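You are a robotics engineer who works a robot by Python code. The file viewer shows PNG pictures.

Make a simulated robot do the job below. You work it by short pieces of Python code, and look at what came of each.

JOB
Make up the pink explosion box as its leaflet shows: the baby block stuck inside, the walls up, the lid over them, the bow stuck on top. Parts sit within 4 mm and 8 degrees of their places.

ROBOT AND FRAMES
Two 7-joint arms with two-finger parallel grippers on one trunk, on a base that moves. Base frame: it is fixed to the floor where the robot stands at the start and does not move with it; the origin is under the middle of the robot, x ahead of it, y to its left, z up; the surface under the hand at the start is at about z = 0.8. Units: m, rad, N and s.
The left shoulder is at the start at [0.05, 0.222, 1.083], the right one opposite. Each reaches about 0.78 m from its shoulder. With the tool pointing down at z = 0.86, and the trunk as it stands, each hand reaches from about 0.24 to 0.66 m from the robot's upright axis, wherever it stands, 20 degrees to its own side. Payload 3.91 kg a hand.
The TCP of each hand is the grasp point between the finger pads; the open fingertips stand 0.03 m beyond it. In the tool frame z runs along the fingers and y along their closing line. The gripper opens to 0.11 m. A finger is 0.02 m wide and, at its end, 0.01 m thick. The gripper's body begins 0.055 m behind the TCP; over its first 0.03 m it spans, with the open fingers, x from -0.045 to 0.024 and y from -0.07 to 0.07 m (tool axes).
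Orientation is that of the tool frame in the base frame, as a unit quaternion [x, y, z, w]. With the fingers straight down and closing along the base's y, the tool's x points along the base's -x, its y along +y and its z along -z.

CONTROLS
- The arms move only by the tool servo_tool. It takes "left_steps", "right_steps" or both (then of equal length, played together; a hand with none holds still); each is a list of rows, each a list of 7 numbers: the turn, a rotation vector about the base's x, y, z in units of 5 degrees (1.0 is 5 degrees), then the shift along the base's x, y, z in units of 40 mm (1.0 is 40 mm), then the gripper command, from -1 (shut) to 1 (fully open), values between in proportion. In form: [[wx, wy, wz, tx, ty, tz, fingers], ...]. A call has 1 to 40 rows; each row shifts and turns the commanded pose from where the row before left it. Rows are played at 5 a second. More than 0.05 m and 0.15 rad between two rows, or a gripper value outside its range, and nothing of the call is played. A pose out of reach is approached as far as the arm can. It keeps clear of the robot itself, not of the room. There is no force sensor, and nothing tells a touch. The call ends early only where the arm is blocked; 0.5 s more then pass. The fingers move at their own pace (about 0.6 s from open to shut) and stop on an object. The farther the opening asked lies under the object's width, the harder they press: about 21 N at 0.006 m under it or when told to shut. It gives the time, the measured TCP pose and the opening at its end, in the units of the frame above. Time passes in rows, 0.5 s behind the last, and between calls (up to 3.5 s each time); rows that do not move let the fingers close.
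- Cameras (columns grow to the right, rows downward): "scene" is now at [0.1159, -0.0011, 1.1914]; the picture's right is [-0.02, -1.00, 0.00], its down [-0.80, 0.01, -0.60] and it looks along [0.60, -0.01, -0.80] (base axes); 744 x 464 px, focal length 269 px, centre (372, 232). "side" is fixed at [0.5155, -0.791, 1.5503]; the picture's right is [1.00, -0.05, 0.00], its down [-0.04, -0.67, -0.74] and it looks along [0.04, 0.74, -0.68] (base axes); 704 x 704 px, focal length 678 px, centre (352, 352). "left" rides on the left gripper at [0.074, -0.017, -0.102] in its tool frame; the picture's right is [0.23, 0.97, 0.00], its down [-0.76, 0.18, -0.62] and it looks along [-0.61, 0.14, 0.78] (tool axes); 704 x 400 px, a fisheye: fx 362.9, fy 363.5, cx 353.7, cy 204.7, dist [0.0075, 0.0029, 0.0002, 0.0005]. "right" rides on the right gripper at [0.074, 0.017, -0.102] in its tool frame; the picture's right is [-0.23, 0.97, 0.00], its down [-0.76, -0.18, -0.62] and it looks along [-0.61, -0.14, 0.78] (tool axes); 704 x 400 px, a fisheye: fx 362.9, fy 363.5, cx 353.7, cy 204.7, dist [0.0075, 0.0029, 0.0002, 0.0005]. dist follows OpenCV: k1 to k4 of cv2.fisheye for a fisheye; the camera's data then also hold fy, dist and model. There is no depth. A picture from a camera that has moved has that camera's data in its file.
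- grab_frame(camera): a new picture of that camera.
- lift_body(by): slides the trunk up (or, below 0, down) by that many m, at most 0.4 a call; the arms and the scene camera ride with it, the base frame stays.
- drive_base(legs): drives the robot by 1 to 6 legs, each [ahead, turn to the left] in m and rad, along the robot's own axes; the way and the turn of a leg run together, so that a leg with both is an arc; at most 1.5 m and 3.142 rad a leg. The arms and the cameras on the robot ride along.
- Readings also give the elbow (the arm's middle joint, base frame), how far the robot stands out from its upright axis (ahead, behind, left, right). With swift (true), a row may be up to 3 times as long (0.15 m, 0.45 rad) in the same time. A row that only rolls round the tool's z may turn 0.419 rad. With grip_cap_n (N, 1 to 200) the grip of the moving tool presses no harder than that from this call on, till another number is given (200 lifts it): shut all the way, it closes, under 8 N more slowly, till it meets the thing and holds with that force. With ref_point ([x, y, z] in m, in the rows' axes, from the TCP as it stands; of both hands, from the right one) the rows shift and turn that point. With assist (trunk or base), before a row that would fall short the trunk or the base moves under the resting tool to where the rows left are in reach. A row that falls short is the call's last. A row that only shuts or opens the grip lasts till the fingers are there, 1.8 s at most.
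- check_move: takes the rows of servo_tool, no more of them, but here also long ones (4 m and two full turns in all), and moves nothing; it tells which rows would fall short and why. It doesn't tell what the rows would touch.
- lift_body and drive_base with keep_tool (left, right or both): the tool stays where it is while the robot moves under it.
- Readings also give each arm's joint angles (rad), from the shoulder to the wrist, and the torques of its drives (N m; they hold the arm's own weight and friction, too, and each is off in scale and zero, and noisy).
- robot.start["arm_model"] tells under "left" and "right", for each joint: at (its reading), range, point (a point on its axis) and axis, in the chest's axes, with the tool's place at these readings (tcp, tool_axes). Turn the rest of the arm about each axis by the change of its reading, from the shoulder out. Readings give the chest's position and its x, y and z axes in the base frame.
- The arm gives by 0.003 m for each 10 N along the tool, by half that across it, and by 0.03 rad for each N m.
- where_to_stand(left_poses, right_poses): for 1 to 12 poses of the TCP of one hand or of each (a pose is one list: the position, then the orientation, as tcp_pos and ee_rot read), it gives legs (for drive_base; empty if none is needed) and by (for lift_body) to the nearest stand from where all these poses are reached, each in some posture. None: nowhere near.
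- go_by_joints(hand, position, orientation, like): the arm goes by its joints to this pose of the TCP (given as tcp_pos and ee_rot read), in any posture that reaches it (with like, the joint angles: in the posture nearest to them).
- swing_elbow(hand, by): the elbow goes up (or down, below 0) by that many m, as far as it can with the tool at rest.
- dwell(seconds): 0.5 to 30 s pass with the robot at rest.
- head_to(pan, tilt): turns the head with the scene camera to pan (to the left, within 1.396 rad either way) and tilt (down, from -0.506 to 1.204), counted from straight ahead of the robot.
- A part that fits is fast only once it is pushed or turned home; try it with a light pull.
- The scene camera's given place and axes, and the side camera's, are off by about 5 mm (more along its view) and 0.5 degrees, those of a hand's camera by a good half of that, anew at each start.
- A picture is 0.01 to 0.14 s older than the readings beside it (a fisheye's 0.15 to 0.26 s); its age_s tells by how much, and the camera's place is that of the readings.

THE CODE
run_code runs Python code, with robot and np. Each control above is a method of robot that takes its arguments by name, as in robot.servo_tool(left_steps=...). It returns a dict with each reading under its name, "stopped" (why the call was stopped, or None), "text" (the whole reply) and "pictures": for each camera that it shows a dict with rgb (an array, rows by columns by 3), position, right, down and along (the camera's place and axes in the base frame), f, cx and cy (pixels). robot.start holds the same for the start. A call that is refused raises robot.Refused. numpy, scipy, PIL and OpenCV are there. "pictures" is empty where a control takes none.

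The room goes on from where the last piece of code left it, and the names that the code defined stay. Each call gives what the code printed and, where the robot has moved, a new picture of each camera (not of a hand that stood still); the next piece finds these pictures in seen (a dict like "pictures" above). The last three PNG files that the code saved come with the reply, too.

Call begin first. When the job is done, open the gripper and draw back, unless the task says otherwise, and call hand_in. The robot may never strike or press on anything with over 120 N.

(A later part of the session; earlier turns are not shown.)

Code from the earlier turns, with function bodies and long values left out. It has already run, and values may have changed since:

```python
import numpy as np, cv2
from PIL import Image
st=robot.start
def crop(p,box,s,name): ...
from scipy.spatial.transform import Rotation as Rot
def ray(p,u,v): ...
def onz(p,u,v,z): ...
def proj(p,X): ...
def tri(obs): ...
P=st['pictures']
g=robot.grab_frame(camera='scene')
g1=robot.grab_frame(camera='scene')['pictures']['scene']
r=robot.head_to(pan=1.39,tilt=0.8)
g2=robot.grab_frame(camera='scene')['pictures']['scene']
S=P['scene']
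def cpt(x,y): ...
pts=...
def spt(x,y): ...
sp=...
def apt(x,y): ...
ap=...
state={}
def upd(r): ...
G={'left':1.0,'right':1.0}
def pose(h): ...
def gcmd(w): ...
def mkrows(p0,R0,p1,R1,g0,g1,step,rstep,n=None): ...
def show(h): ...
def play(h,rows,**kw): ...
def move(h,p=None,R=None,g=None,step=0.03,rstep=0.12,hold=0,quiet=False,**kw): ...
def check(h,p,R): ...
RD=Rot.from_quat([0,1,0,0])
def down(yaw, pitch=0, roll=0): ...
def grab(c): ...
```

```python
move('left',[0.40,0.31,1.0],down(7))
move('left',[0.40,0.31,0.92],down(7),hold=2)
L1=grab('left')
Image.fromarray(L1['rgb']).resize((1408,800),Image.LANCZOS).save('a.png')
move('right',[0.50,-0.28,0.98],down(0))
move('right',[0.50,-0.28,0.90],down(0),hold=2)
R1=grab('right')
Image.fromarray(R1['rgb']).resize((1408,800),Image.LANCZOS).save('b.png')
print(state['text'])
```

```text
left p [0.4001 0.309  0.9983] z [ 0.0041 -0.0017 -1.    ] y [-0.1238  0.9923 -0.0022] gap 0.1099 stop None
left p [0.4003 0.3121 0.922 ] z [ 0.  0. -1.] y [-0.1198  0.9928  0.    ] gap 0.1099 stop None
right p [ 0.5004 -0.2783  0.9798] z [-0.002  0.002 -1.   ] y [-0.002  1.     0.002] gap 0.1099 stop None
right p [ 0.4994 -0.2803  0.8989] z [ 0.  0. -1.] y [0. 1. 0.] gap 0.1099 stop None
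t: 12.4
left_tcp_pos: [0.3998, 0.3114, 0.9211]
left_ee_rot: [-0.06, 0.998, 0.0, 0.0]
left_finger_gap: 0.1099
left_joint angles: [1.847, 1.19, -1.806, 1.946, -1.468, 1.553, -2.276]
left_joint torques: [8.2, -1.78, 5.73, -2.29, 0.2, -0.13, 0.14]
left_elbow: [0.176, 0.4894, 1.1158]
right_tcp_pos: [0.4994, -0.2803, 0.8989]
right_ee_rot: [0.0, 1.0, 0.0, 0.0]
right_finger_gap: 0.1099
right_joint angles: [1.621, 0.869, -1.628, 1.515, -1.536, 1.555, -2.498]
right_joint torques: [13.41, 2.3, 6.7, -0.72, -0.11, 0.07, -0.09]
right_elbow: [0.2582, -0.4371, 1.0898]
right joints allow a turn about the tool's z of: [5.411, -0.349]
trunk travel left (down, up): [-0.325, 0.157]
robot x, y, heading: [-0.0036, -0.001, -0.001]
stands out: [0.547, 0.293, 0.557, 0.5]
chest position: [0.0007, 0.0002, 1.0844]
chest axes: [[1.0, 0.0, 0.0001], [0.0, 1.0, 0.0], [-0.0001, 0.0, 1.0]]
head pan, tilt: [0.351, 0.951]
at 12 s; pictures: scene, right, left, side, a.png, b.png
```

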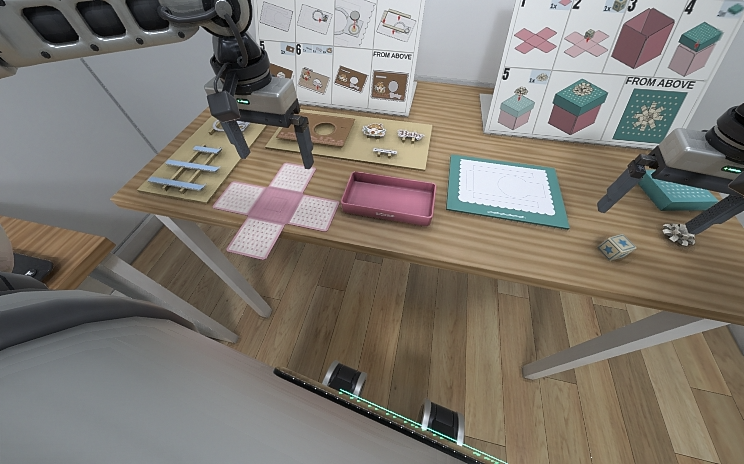

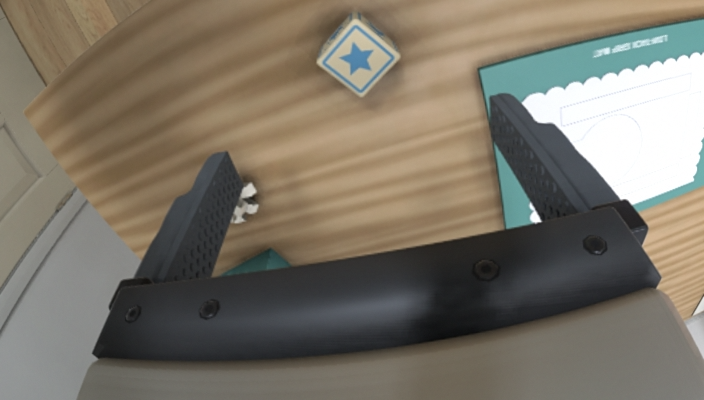

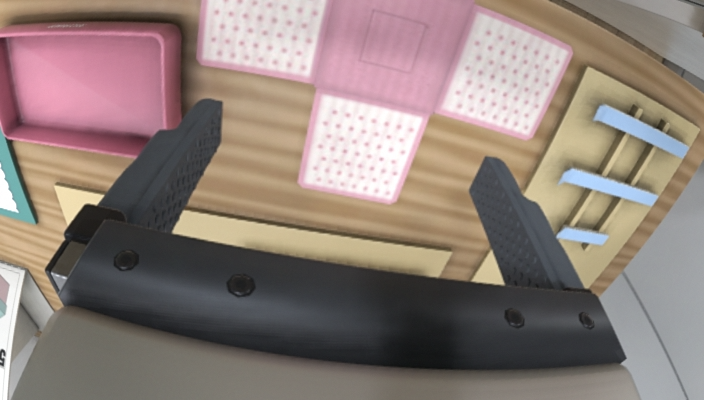

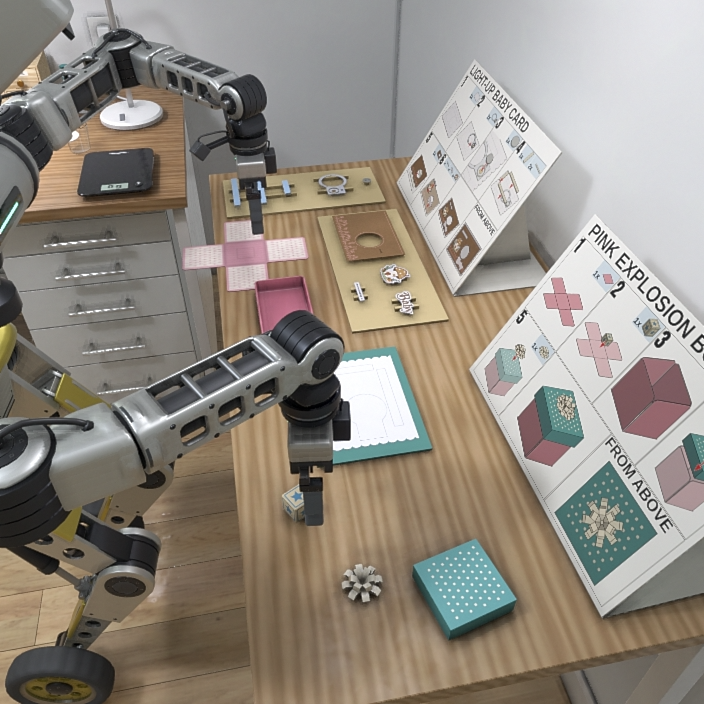

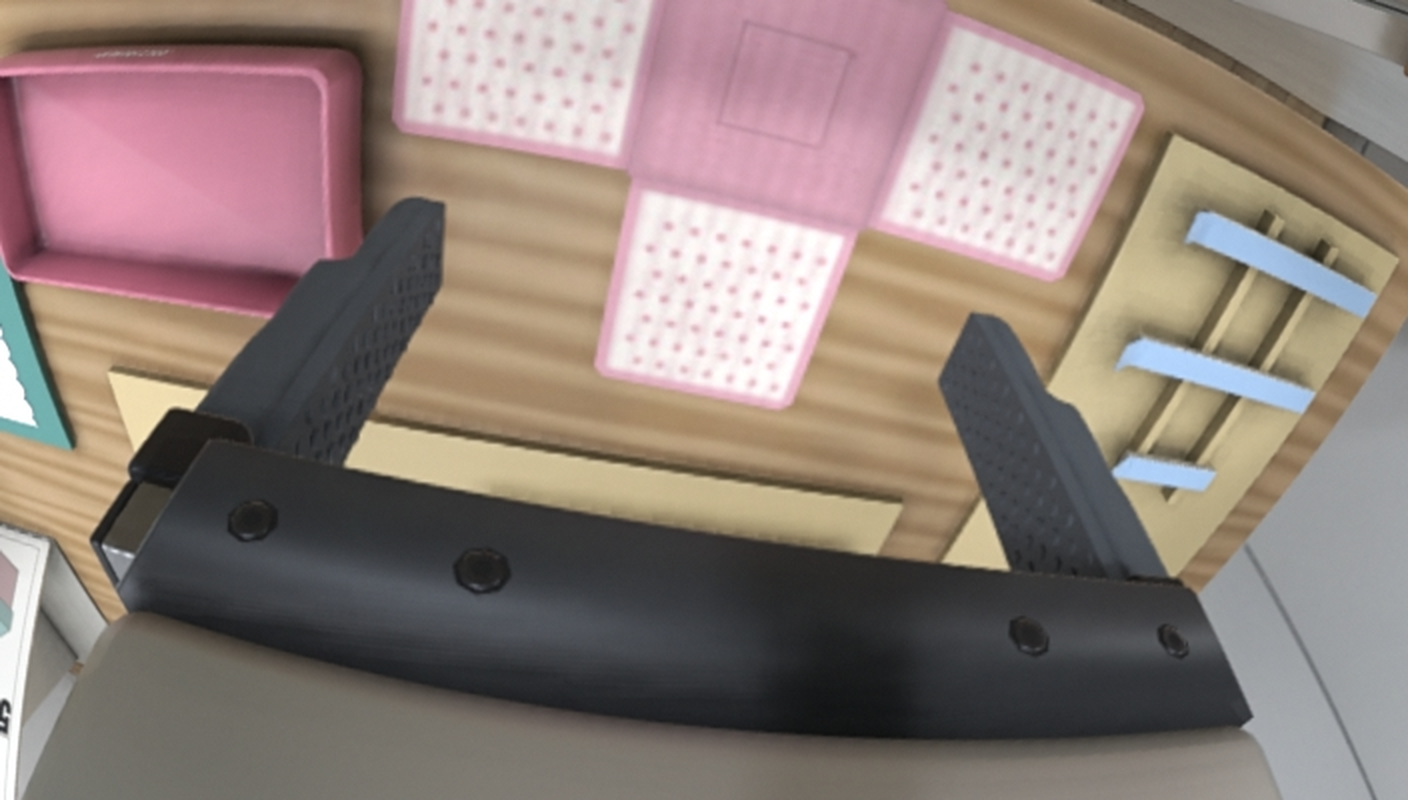

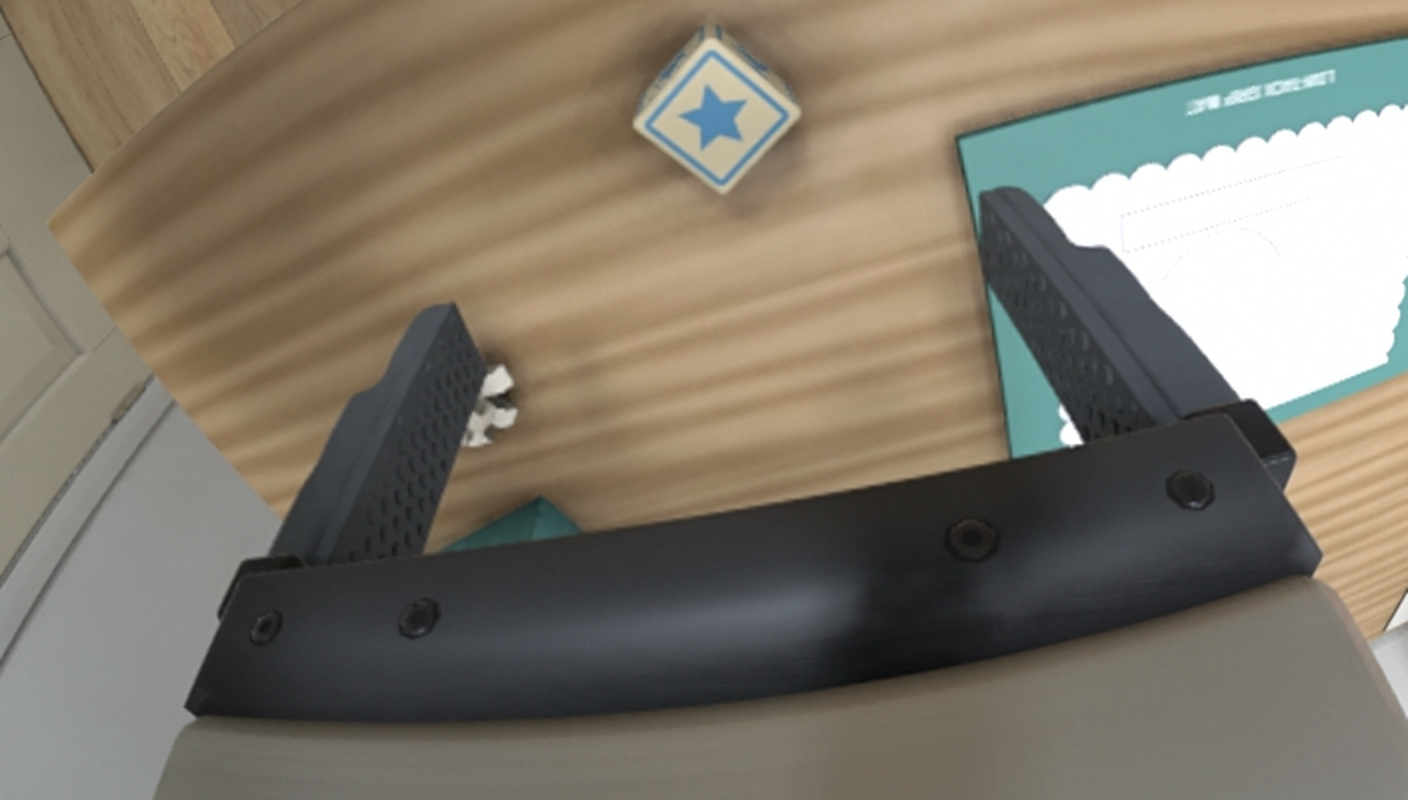

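```python
def ortho(p,c,z,half=0.13,res=0.0003,yaw=0,grid=0.02,name=None,label=True):
    n=int(2*half/res)
    a=(np.arange(n)-n/2+0.5)*res
    U,V=np.meshgrid(a,a) # U right(-y), V down(-x)
    cy,sy=np.cos(np.radians(yaw)),np.sin(np.radians(yaw))
    lx=-V; ly=-U
    X=np.stack([c[0]+cy*lx-sy*ly,c[1]+sy*lx+cy*ly,np.full_like(U,z)],-1)
    uv=proj(p,X).astype(np.float32)
    im=cv2.remap(np.ascontiguousarray(p['rgb']),uv[...,0],uv[...,1],cv2.INTER_CUBIC)
    if grid:
        k=int(half/grid)
        for i in range(-k,k+1):
            for j in range(-k,k+1):
                q=(int(round(n/2-0.5+i*grid/res)),int(round(n/2-0.5+j*grid/res)))
                cv2.drawMarker(im,q,(255,0,0) if (i or j) else (0,0,255),cv2.MARKER_CROSS,7 if (i or j) else 15,1)
    if name: Image.fromarray(im).save(name)
    return im
def both(pl,Rl,pr,Rr,step=0.03,rstep=0.12,hold=0,gl=None,gr=None,**kw):
    a,A=pose('left');b,B=pose('right')
    gl=G['left'] if gl is None else gl; gr=G['right'] if gr is None else gr
    pl=a if pl is None else np.array(pl); pr=b if pr is None else np.array(pr); Rl=A if Rl is None else Rl; Rr=B if Rr is None else Rr
    n=max(len(mkrows(a,A,pl,Rl,0,0,step,rstep)),len(mkrows(b,B,pr,Rr,0,0,step,rstep)))
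    l=mkrows(a,A,pl,Rl,gl,gl,step,rstep,n)+[[0]*6+[gl]]*hold; r=mkrows(b,B,pr,Rr,gr,gr,step,rstep,n)+[[0]*6+[gr]]*hold
    G['left']=gl;G['right']=gr
    res=upd(robot.servo_tool(left_steps=l,right_steps=r,**kw)); show('left');show('right'); return res
def settle(h=None):
    upd(robot.dwell(seconds=0.5))
both([0.33,0.31,0.90],down(7),[0.44,-0.27,0.90],down(0)); settle()
L2=grab('left');R2=grab('right')
both([0.33,0.27,0.87],down(7,-15),[0.46,-0.24,0.87],down(-30,-10)); settle()
L3=grab('left');R3=grab('right')
Image.fromarray(np.hstack([ortho(p,(0.37,0.314),0.802,yaw=7,half=0.13,res=0.0005) for p in (L1,L2,L3)])).save('a.png')
Image.fromarray(np.hstack([ortho(p,(0.474,-0.27),0.83,half=0.05,res=0.0002,grid=0.01) for p in (R1,R2,R3)])).save('b.png')
```

```text
left p [0.3314 0.3086 0.9002] z [ 0.002   0.0001 -1.    ] y [-0.1198  0.9928 -0.0001] gap 0.1099 stop None
right p [ 0.4405 -0.2708  0.901 ] z [ 0.002  0.    -1.   ] y [0. 1. 0.] gap 0.1099 stop None
left p [0.3303 0.2707 0.8692] z [-0.2642 -0.0319 -0.964 ] y [-0.1209  0.9927  0.0003] gap 0.1099 stop None
right p [ 0.4602 -0.2406  0.8706] z [-0.1518  0.0801 -0.9852] y [ 0.5015  0.8651 -0.007 ] gap 0.1099 stop None
at 16 s; pictures: scene, right, left, side, a.png, b.png
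```

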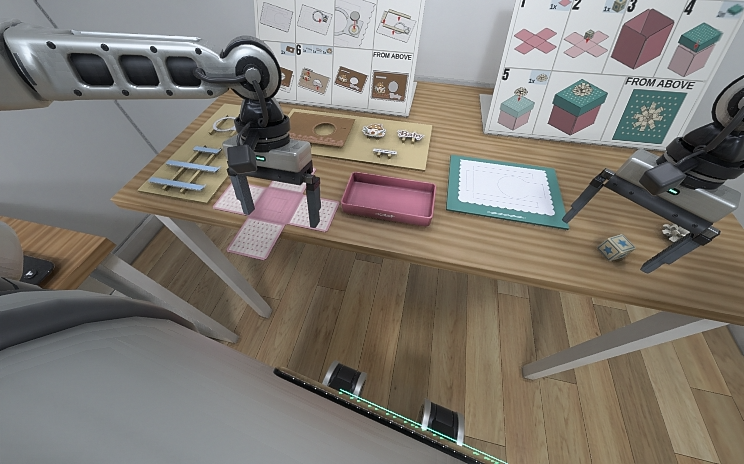

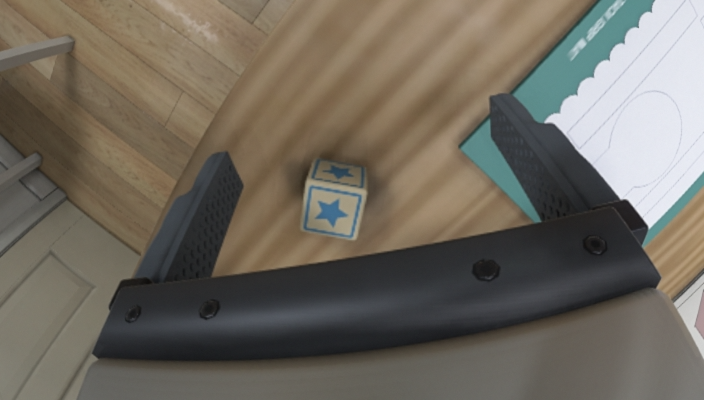

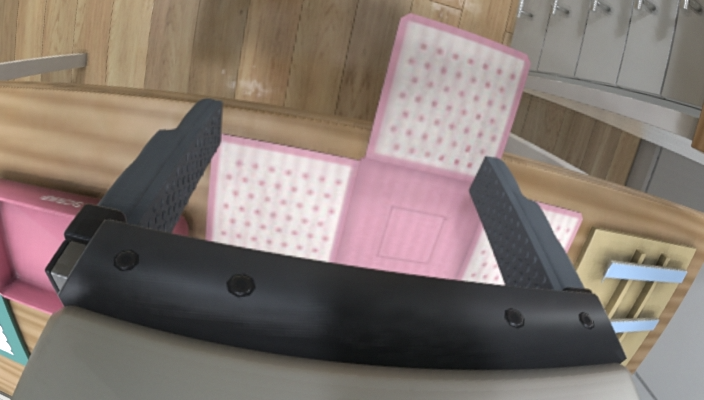

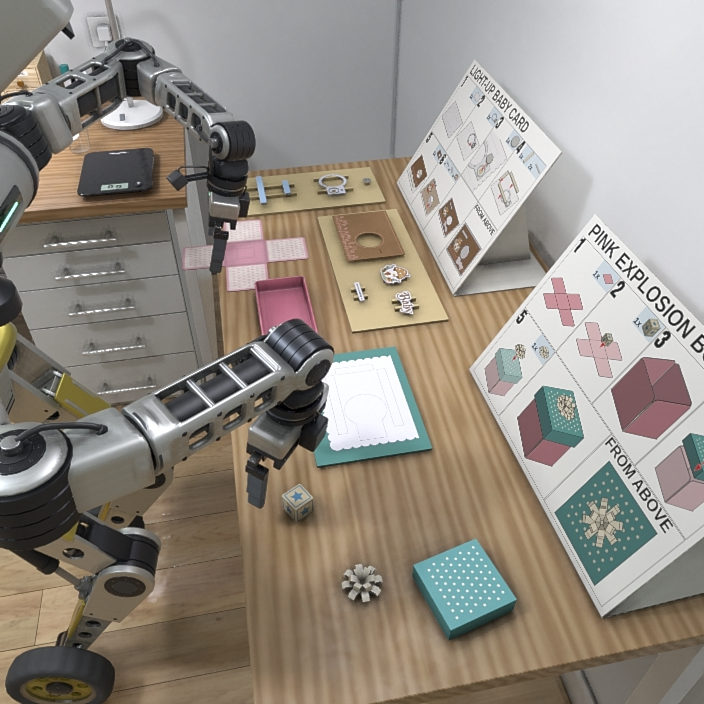

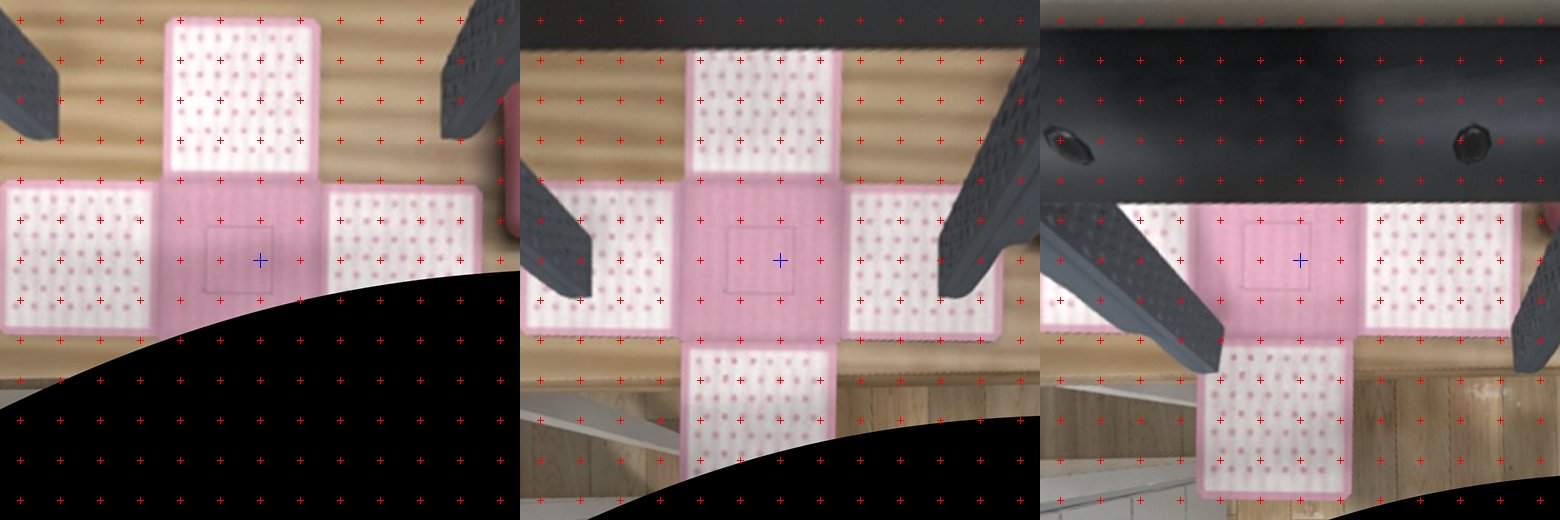

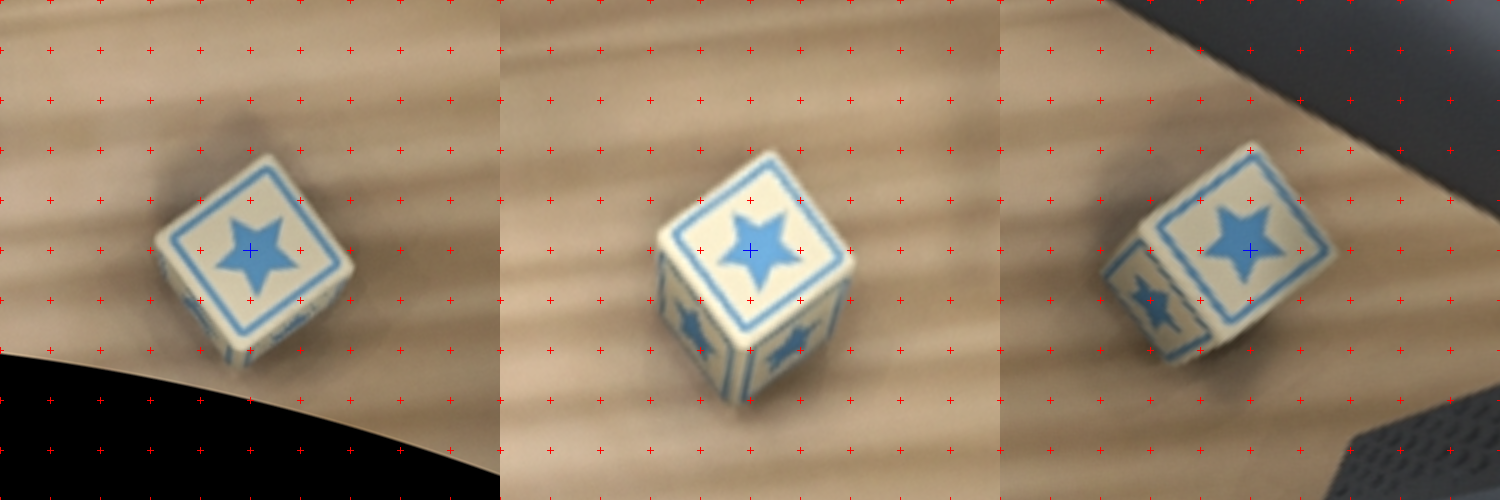

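```python
import datetime
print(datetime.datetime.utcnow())
def snap(h):
    p=grab(h); p=dict(p); p['tcp'],p['R']=pose(h); return p
LV=[];RV=[]
both([0.35,0.31,0.91],down(7),[0.52,-0.14,0.92],down(0))
seq=[(([0.35,0.32,0.90],down(7)),([0.52,-0.12,0.90],down(0))),
(([0.36,0.31,0.88],down(45)),([0.53,-0.13,0.88],down(-40))),
(([0.37,0.31,0.90],down(80,-10)),([0.55,-0.12,0.90],down(-75,-10))),
(([0.36,0.33,0.87],down(20,-20)),([0.53,-0.12,0.87],down(-20,-20))),
(([0.36,0.33,0.89],down(-35)),([0.52,-0.14,0.89],down(10,0,15))),
(([0.37,0.34,0.88],down(-60,-10)),([0.49,-0.13,0.88],down(0,15))),
(([0.33,0.31,0.88],down(0,20)),([0.51,-0.13,0.95],down(-10,-5,-15))),
(([0.35,0.32,0.95],down(7,-10,15)),([0.52,-0.12,0.86],down(5,-8))),
]
for (a,A),(b,B) in seq:
    both(a,A,b,B,hold=2); settle()
    LV.append(snap('left'));RV.append(snap('right'))
Image.fromarray(np.vstack([np.hstack([cv2.resize(v['rgb'],(352,200)) for v in V[i:i+4]]) for V in (LV,RV) for i in (0,4)])).save('a.png')
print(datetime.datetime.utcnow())
```

```text
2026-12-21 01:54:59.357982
left p [0.3484 0.3083 0.9113] z [-0.0022  0.0039 -1.    ] y [-0.1218  0.9925  0.0041] gap 0.1099 stop None
right p [ 0.5185 -0.1394  0.92  ] z [-0.002  0.    -1.   ] y [ 0.004  1.    -0.   ] gap 0.1099 stop None
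left p [0.3512 0.3213 0.8996] z [-0.0019 -0.0021 -1.    ] y [-0.1218  0.9926 -0.0019] gap 0.1099 stop None
right p [ 0.5213 -0.1206  0.9005] z [-0.002  0.002 -1.   ] y [0.006 1.    0.002] gap 0.1099 stop None
left p [0.3596 0.3086 0.8796] z [ 0.0048  0.0042 -1.    ] y [-0.7093  0.7049 -0.0005] gap 0.1099 stop None
right p [ 0.5304 -0.1291  0.8796] z [ 0.0007  0.0019 -1.    ] y [0.6397 0.7686 0.0019] gap 0.1099 stop None
left p [0.3709 0.3094 0.8997] z [-0.0293 -0.1757 -0.984 ] y [-0.9853  0.1711 -0.0012] gap 0.1099 stop None
right p [ 0.55   -0.1199  0.901 ] z [-0.0455  0.166  -0.9851] y [ 0.9673  0.2535 -0.002 ] gap 0.1099 stop None
left p [0.3584 0.3322 0.87  ] z [-0.3214 -0.118  -0.9396] y [-0.3386  0.9409 -0.0023] gap 0.1099 stop None
right p [ 0.5309 -0.1208  0.8687] z [-0.3198  0.1147 -0.9405] y [ 0.3435  0.9392 -0.0022] gap 0.1099 stop None
left p [0.3601 0.3303 0.8911] z [-0.0026  0.005  -1.    ] y [0.576  0.8175 0.0026] gap 0.1099 stop None
right p [ 0.5193 -0.1407  0.8917] z [-0.0404  0.2551 -0.9661] y [-0.1695  0.9511  0.2583] gap 0.1099 stop None
left p [0.3603 0.3302 0.8907] z [-0.0026  0.005  -1.    ] y [0.5739 0.8189 0.0026] gap 0.1099 stop None
right p [ 0.5132 -0.1374  0.8875] z [ 0.0365  0.2038 -0.9783] y [-0.1341  0.9711  0.1973] gap 0.1099 stop None
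left p [0.3292 0.3094 0.8803] z [ 0.3408  0.0036 -0.9401] y [0.0013 1.     0.0043] gap 0.1099 stop None
right p [ 0.5124 -0.1301  0.9523] z [-0.1327 -0.2437 -0.9607] y [ 0.1413  0.9548 -0.2617] gap 0.1099 stop None
left p [0.3509 0.3202 0.9481] z [-0.2017  0.2391 -0.9498] y [-0.0725  0.9634  0.258 ] gap 0.1099 stop None
right p [ 0.5185 -0.1195  0.8586] z [-0.1394 -0.008  -0.9902] y [-0.0858  0.9963  0.004 ] gap 0.1099 stop None
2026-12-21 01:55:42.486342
at 34 s; pictures: scene, right, left, side, a.png
```

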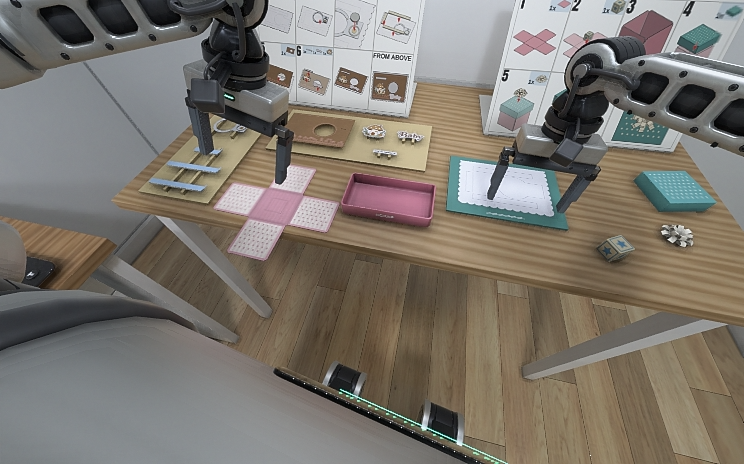

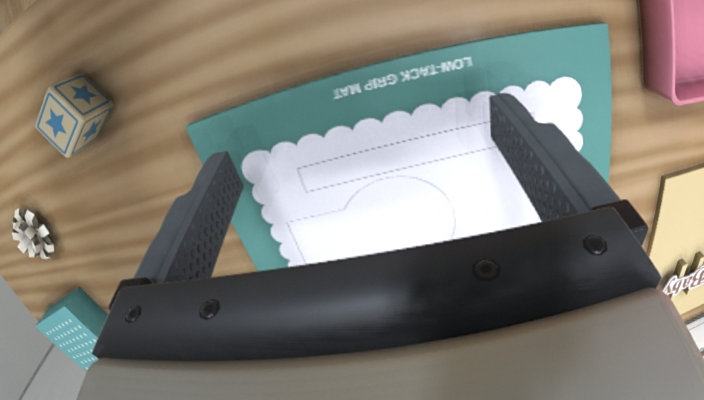

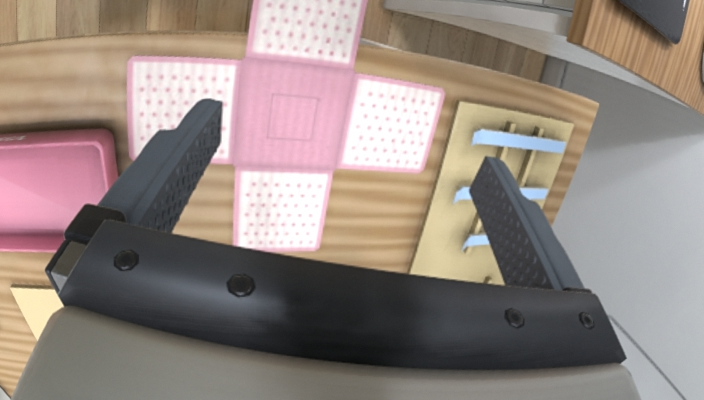

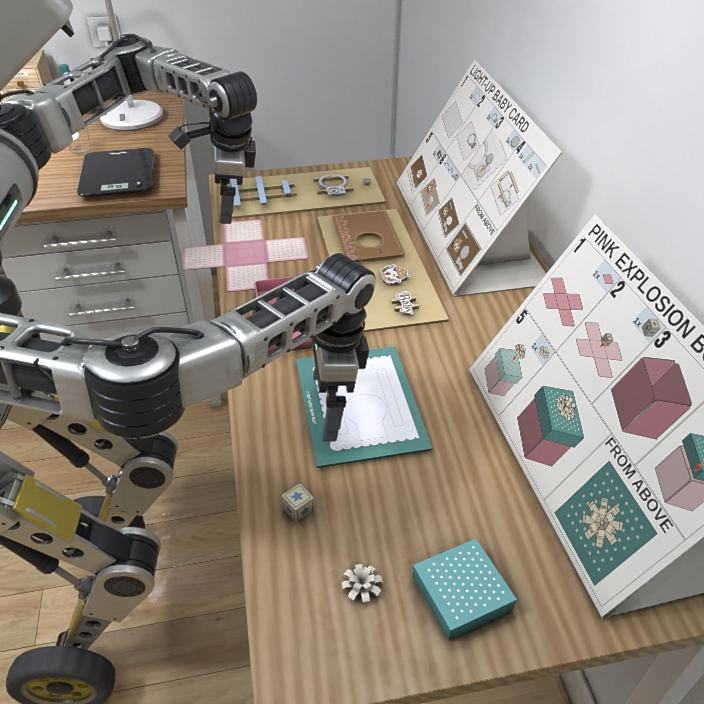

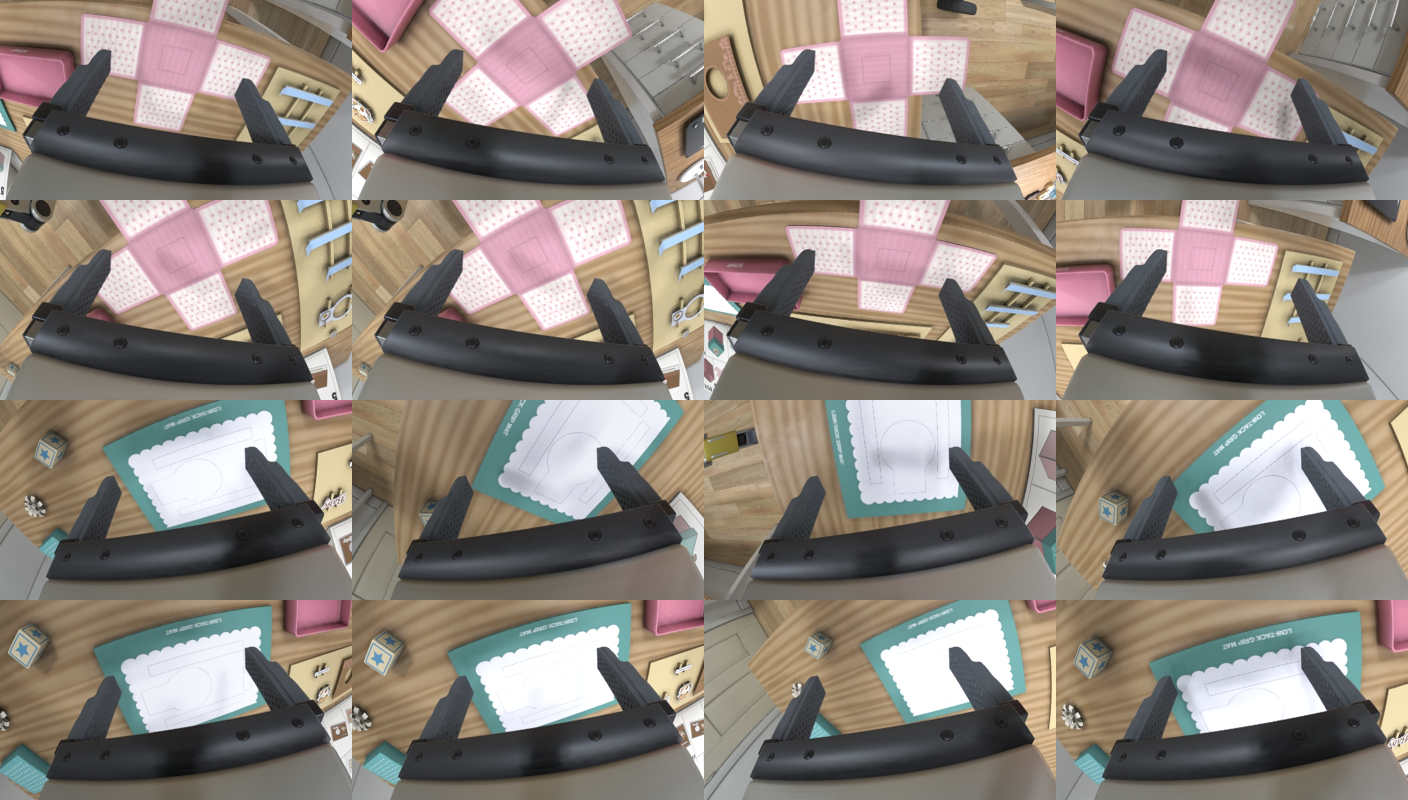

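```python
from scipy.optimize import least_squares
def gmask(h):
    m=np.full((400,704),255,np.uint8)
    if h=='left':
        poly=[(0,400),(0,300),(40,260),(65,200),(95,198),(152,125),(175,120),(195,93),(228,95),(228,145),(190,208),(330,235),(495,270),(465,190),(482,150),(508,153),(545,200),(592,282),(640,340),(704,400)]
    else:
        poly=[(704,400),(704,300),(665,260),(645,195),(615,195),(558,118),(535,115),(515,88),(484,90),(484,140),(530,215),(370,240),(220,270),(250,185),(232,146),(205,148),(170,195),(130,272),(100,285),(70,370),(0,400)]
    cv2.fillPoly(m,[np.array(poly,np.int32)],0); m[:3]=0;m[-3:]=0;m[:,:3]=0;m[:,-3:]=0
    return m
def campose(p):
    return np.array(p['position']),np.stack([p['right'],p['down'],p['along']],1)
def fix(p,x):
    # x: shift (camera axes, m) and turn (camera axes)
    o,M=campose(p); U,_,Vt=np.linalg.svd(M);M=U@Vt
    M2=M@Rot.from_rotvec(x[3:6]).as_matrix(); q=dict(p); q['position']=o+M@x[:3]
    q['right'],q['down'],q['along']=M2.T; return q
def matches(V,h,c,z,half,x=np.zeros(6),res=0.0004,region=None):
    ims=[];ms=[]
    for v in V:
        w=fix(v,x); im=ortho(w,c,z,half,res,grid=0); ims.append(cv2.GaussianBlur(im.astype(np.float32).mean(2),(0,0),1.0))
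        w=dict(w);w['rgb']=np.dstack([gmask(h)]*3); ms.append(cv2.erode(ortho(w,c,z,half,res,grid=0)[...,0],np.ones((41,41),np.uint8))>250)
    n=ims[0].shape[0]
    def W(u,v): return np.array([c[0]-(v-n/2+0.5)*res,c[1]-(u-n/2+0.5)*res,z])
    tracks=[];used=np.full((n,n),255,np.uint8)
    for ref in range(len(V)):
        mk=(ms[ref]*255).astype(np.uint8)&used; mk[:35]=0;mk[-35:]=0;mk[:,:35]=0;mk[:,-35:]=0
        F=cv2.goodFeaturesToTrack(ims[ref],80,0.03,22,mask=mk,blockSize=15)
        if F is None: continue
        for (u,v) in F[:,0].astype(int):
            if region and not region(W(u,v)): continue
            T=ims[ref][v-17:v+18,u-17:u+18]; ob=[]
            for j in range(len(V)):
                if not ms[j][v,u]: continue
                C=cv2.matchTemplate(ims[j][v-28:v+29,u-28:u+29],T,cv2.TM_CCOEFF_NORMED)
                a,b=np.unravel_index(C.argmax(),C.shape)
                if C[a,b]<0.85 or min(a,b)==0 or max(a,b)==22: continue
                da=0.5*(C[a-1,b]-C[a+1,b])/(C[a-1,b]-2*C[a,b]+C[a+1,b]); db=0.5*(C[a,b-1]-C[a,b+1])/(C[a,b-1]-2*C[a,b]+C[a,b+1])
                ob.append((j,proj(fix(V[j],x),W(u+b-11+db,v+a-11+da))))
            if len(ob)>=4: tracks.append((W(u,v),ob)); cv2.circle(used,(int(u),int(v)),20,0,-1)
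    return tracks
def ba(V,tracks,z0):
    nV=len(V);nT=len(tracks)
    idx=[[(i,uv) for i,(X,ob) in enumerate(tracks) for (jj,uv) in ob if jj==j] for j in range(nV)]
    def f(a):
        x=a[:6];z=a[6];d=a[7:7+6*nV].reshape(nV,6);XY=a[7+6*nV:].reshape(nT,2);r=[]
        for j in range(nV):
            if not idx[j]: continue
            q=fix(V[j],x+d[j]); I=[i for i,_ in idx[j]]
            r.append((proj(q,np.c_[XY[I],np.full(len(I),z)])-np.array([uv for _,uv in idx[j]])).ravel()/0.5)
        r=np.concatenate(r); r=np.sign(r)*np.sqrt(2*(np.sqrt(1+r*r)-1))
        return np.concatenate([r,x[:3]/0.003,x[3:]/0.005,(d[:,:3]/0.0005).ravel(),(d[:,3:]/0.0018).ravel()])
    a0=np.concatenate([np.zeros(6),[z0],np.zeros(6*nV),np.array([X[:2] for X,_ in tracks]).ravel()])
    s=least_squares(f,a0,x_scale=0.001,max_nfev=30)
    C=np.linalg.inv(s.jac.T@s.jac)
    print('x',s.x[:6],'z',s.x[6],'sd',np.sqrt(np.diag(C))[:7],'rms',np.sqrt(np.mean(s.fun**2)),nT)
    print(s.x[7:7+6*nV].reshape(nV,6)*1000)
    return s.x[:6],s.x[6]
def inbox(X):
    l=Rot.from_euler('z',-7,degrees=True).apply(X-np.array([0.369,0.323,0]));return min(abs(l[0]),abs(l[1]))<0.046 and max(abs(l[0]),abs(l[1]))<0.125 and l[0]>-0.05
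def inmat(X):
    l=Rot.from_euler('z',-7,degrees=True).apply(X-np.array([0.555,-0.093,0]));return abs(l[0])<0.09 and abs(l[1])<0.115
VL=LV+[L1,L2,L3];VR=RV+[R1,R2,R3]
CAL={}
tl=matches(VL,'left',(0.37,0.32),0.802,0.15,region=inbox); xl,zl=ba(VL,tl,0.802)
tr=matches(VR,'right',(0.55,-0.1),0.803,0.15,region=inmat); xr,zr=ba(VR,tr,0.803)
```

```text
x [-0.0019 -0.0006  0.0037 -0.0037  0.0044  0.0058] z 0.801491199606529 sd [0.0005 0.0006 0.001  0.001  0.002  0.0023 0.001 ] rms 0.42760212530509567 191
[[-0.4112 -0.0815 -1.07    0.1921 -0.6461  0.0687]
 [ 0.1108  1.136   1.0415 -1.9967 -0.3651 -0.3226]
 [-0.2431 -0.8727 -0.1761  1.8662 -0.3572  0.3173]
 [ 0.0921  0.0535 -0.2102  0.38   -0.5294 -0.398 ]
 [-0.3665 -0.0438  0.3585 -0.0451  0.6218  0.2358]
 [-0.1903  0.1671  0.3907  0.1949  0.4059 -0.2764]
 [-0.2678 -0.6215 -0.0822 -0.2018 -1.4506  0.2294]
 [ 0.0155 -0.5032 -0.5205  1.4871 -0.0774  1.0978]
 [ 0.1148  0.3198 -0.224   0.4813  0.6767  0.7432]
 [ 0.7046  0.4904  0.2721 -2.9817  1.5613 -0.5013]
 [ 0.3894 -0.059   0.3239  0.1393  0.7316 -0.4464]]
x [-0.0007  0.0026  0.0028 -0.0002  0.0009 -0.0034] z 0.8049749075478888 sd [0.0005 0.0008 0.001  0.0018 0.0019 0.0021 0.0011] rms 1.349400443175254 77
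[[-0.925   0.6037 -0.0299 -1.1293 -1.8884 -0.8057]
 [-0.1964  0.4193 -0.544  -2.2888  0.2846  0.6072]
 [ 0.2408 -0.1471 -0.0398  0.0746  1.1087  0.2669]
 [ 0.7816 -0.8089  0.254   1.6981  1.6376  0.8113]
 [ 0.0831  0.36    0.0057 -0.3579  1.647   1.8496]
 [-0.1516  0.6728  0.2793 -0.5177  0.1106  0.3564]
 [ 0.5052 -0.4796  0.1983  0.9078  1.7194  0.0755]
 [-0.0242  0.1568 -0.7356  1.4509 -0.8484 -1.6006]
 [ 0.5148 -0.3199  0.1061  0.1914 -0.2615 -0.3623]
 [-0.0144 -0.424  -0.0365  1.0771 -1.0512  0.1169]
 [-0.8334  0.0387  0.621  -1.1256 -2.3362 -1.7492]]
at 34 s; pictures: none, as the robot has not moved
```

```python
def prune(V,tracks,x,z,thr=2.0):
    out=[]
    for X,ob in tracks:
        pts=np.array([onz(fix(V[j],x),*uv,z) for j,uv in ob]); m=np.median(pts,0)
        ob2=[o for o,p in zip(ob,pts) if np.linalg.norm(p-m)<thr*1e-3]
        if len(ob2)>=4: out.append((m,ob2))
    return out
tr=matches(VR,'right',(0.55,-0.1),0.804,0.15,x=xr,region=inmat); tr=prune(VR,tr,xr,zr); xr,zr=ba(VR,tr,0.804)
CAL={'left':xl,'right':xr}
def cam(h):
    p=snap(h); return fix(p,CAL[h])
def drawpts(p,pts,s=2,col=(255,0,0),im=None,lines=None):
    if im is None: im=cv2.resize(np.ascontiguousarray(p['rgb']),None,fx=s,fy=s,interpolation=cv2.INTER_CUBIC)
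    for X in pts:
        u,v=(proj(p,X)+0.5)*s-0.5; cv2.circle(im,(int(round(u)),int(round(v))),2,col,-1)
    for (A,B) in (lines or []):
        Q=(proj(p,np.linspace(A,B,12))+0.5)*s-0.5
        cv2.polylines(im,[np.round(Q*16).astype(np.int32)],False,col,1,cv2.LINE_AA,4)
    return im
ims=[]
for h,v in(('left',LV[0]),('right',RV[0])):
    pts=[v['tcp']+v['R'].apply([a,b*0.055,c]) for a in(-0.01,0.01) for b in(-1,1) for c in (0.03,0.02,0.0,-0.02)]
    im=drawpts(v,pts,3,(255,255,0)); im=drawpts(fix(v,CAL[h]),pts,3,(255,0,0),im)
    ims.append(im[200:850,400:1800])
Image.fromarray(np.vstack(ims)).save('a.png')
Image.fromarray(np.hstack([ortho(fix(p,xl),(0.369,0.323),0.8015,yaw=7,half=0.13,res=0.0005) for p in (LV[0],LV[2],LV[7])])).save('b.png')
Image.fromarray(np.hstack([ortho(fix(p,xr),(0.474,-0.27),0.83,half=0.05,res=0.0002,grid=0.01) for p in (R1,R2,R3)])).save('c.png')
```

```text
x [-0.0018  0.0018  0.0038 -0.0016  0.0059 -0.0021] z 0.8048589993478751 sd [0.0005 0.0008 0.001  0.0019 0.0019 0.0021 0.0011] rms 0.649144572063355 56
[[-0.8651  0.4339 -0.1027 -1.7542 -1.9851 -0.2897]
 [-0.2213  0.5624 -0.5536 -1.6426  0.3479 -0.1434]
 [ 0.0715 -0.092   0.1862  0.1621  0.5232 -0.7838]
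 [ 0.8321 -0.6013  0.1877  1.7132  1.8158 -0.1345]
 [ 0.1986  0.3029  0.0069 -0.6917  1.3215  1.221 ]
 [-0.1049  0.5391  0.2161 -1.016  -0.1406  1.2199]
 [ 0.6039 -0.5602  0.3815  1.0586  1.7259 -0.4512]
 [ 0.0685 -0.0263 -0.5039  0.3213  0.5041 -0.0496]
 [-0.3558  0.1048 -0.0052  0.522   0.3059 -0.1827]
 [ 0.1236 -0.3098  0.3323  0.4763 -1.6413 -0.6921]
 [-0.4001 -0.3032 -0.0406  0.6404 -2.0139  0.0101]]
at 34 s; pictures: a.png, b.png, c.png
```

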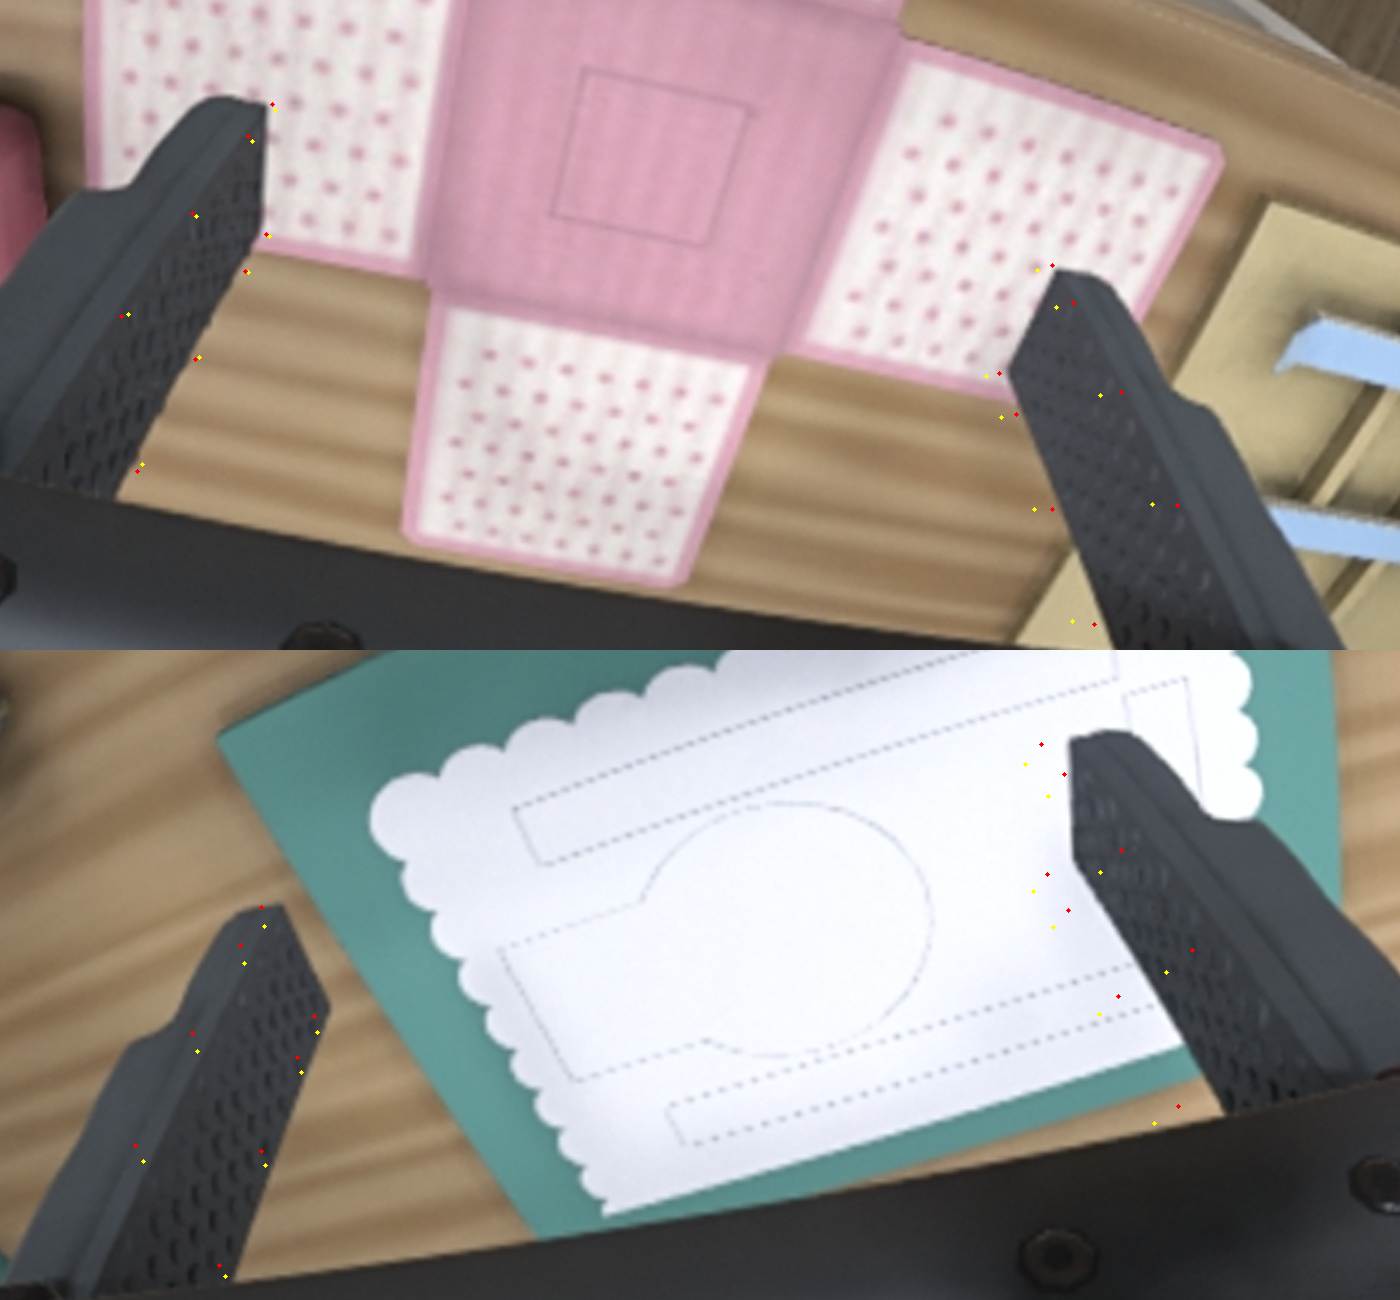

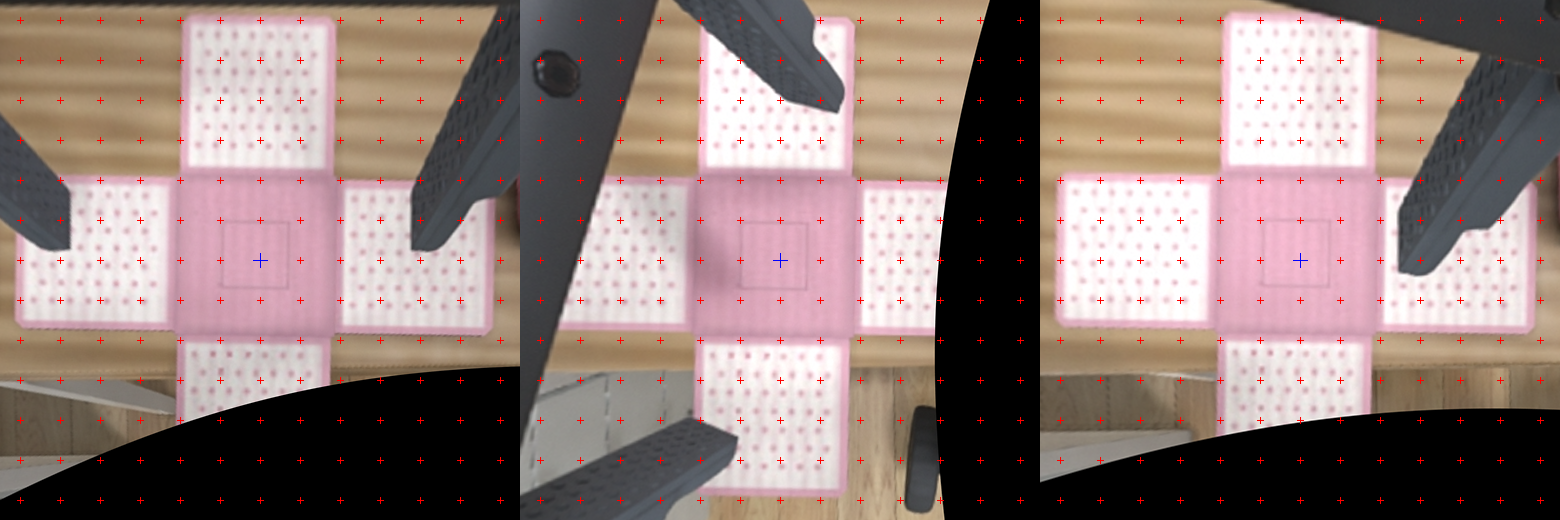

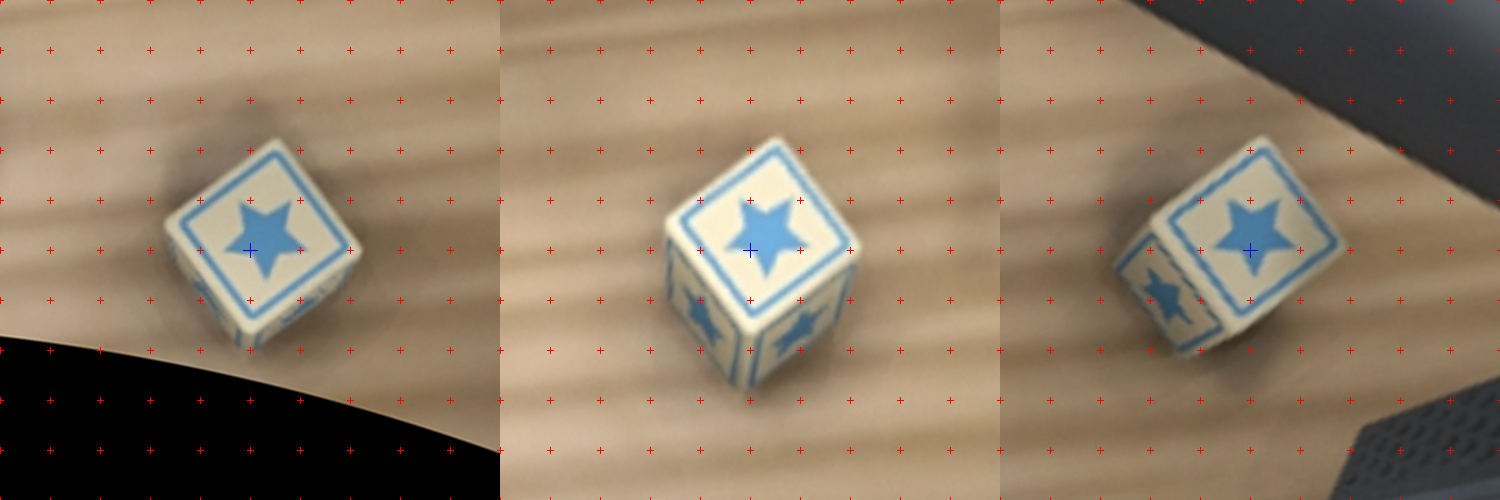

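```python
def z3(x,y): return ((x+400+.5)/3-.5,(y+200+.5)/3-.5)
FC={'left':[((.01,-.055,.03),z3(267,103)),((-.01,-.055,.03),z3(262,232)),((.01,.055,.03),z3(1056,268)),((-.01,.055,.03),z3(1008,372))],
'right':[((.01,-.055,.03),z3(283,253)),((-.01,-.055,.03),z3(330,357)),((.01,.055,.03),z3(1070,88)),((-.01,.055,.03),z3(1073,208))]}
def ba2(V,tracks,z0,h):
    nV=len(V);nT=len(tracks)
    idx=[[(i,uv) for i,(X,ob) in enumerate(tracks) for (jj,uv) in ob if jj==j] for j in range(nV)]
    def f(a):
        x=a[:6];z=a[6];d=a[7:7+6*nV].reshape(nV,6);XY=a[7+6*nV:].reshape(nT,2);r=[]
        for j in range(nV):
            if not idx[j]: continue
            q=fix(V[j],x+d[j]); I=[i for i,_ in idx[j]]
            r.append((proj(q,np.c_[XY[I],np.full(len(I),z)])-np.array([uv for _,uv in idx[j]])).ravel()/0.5)
        r=np.concatenate(r); r=np.sign(r)*np.sqrt(2*(np.sqrt(1+r*r)-1))
        fr=np.mean([proj(fix(v,x),v['tcp']+v['R'].apply([c for c,_ in FC[h]]))-np.array([u for _,u in FC[h]]) for v in V[:8]],0).ravel()
        return np.concatenate([r,x[:3]/0.003,x[3:]/0.005,(d[:,:3]/0.0006).ravel(),(d[:,3:]/0.002).ravel(),fr/1.0])
    a0=np.concatenate([np.zeros(6),[z0],np.zeros(6*nV),np.array([X[:2] for X,_ in tracks]).ravel()])
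    s=least_squares(f,a0,x_scale=0.001,max_nfev=30)
    print('x',s.x[:6],'z',s.x[6],'cost',s.cost,'fr',s.fun[-8:])
    print(s.x[7:7+6*nV].reshape(nV,6).std(0)*1000)
    return s.x[:6],s.x[6]
xl,zl=ba2(VL,tl,0.802,'left'); xr,zr=ba2(VR,tr,0.804,'right')
CAL={'left':xl,'right':xr}
for V in (LV,RV):
  for v in V[:3]:
    o,M=campose(v); print(v['R'].inv().apply(o-v['tcp']), v['R'].inv().apply(M[:,2]))
Image.fromarray(np.hstack([ortho(fix(p,xl),(0.371,0.325),zl,yaw=6,half=0.05,res=0.0002,grid=0.01) for p in (LV[0],LV[2],LV[7])])).save('b.png')
Image.fromarray(np.hstack([ortho(fix(p,xr),(0.477,-0.273),0.83,yaw=37,half=0.05,res=0.0002,grid=0.01) for p in (R1,R2,R3)])).save('c.png')
```

```text
x [-0.0019 -0.0018  0.0058 -0.004   0.0043  0.0055] z 0.7999959628149234 cost 220.04984703374242 fr [ 0.6899 -0.2519  0.4749  0.431   0.5443 -1.4322 -1.3165  0.4866]
[0.3823 0.5861 0.5441 1.2295 0.8025 0.4846]
x [-0.0028  0.0026  0.0044 -0.0014  0.0056 -0.0008] z 0.8051590609817872 cost 166.7623809329003 fr [-0.7694 -1.564   1.0307  0.6935 -1.4815 -0.6746 -0.8233  2.6987]
[0.5438 0.4546 0.3911 1.1202 1.3956 0.6566]
[ 0.0739 -0.0159 -0.1025] [-0.6076  0.1397  0.7819]
[ 0.075  -0.0159 -0.1044] [-0.6039  0.141   0.7846]
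[ 0.0717 -0.0152 -0.1039] [-0.6063  0.1412  0.7825]
[ 0.0736  0.0197 -0.1018] [-0.6075 -0.1407  0.7817]
[ 0.0743  0.0179 -0.1007] [-0.6072 -0.1426  0.7816]
[ 0.0745  0.0179 -0.1013] [-0.6059 -0.1425  0.7827]
at 34 s; pictures: b.png, c.png
```

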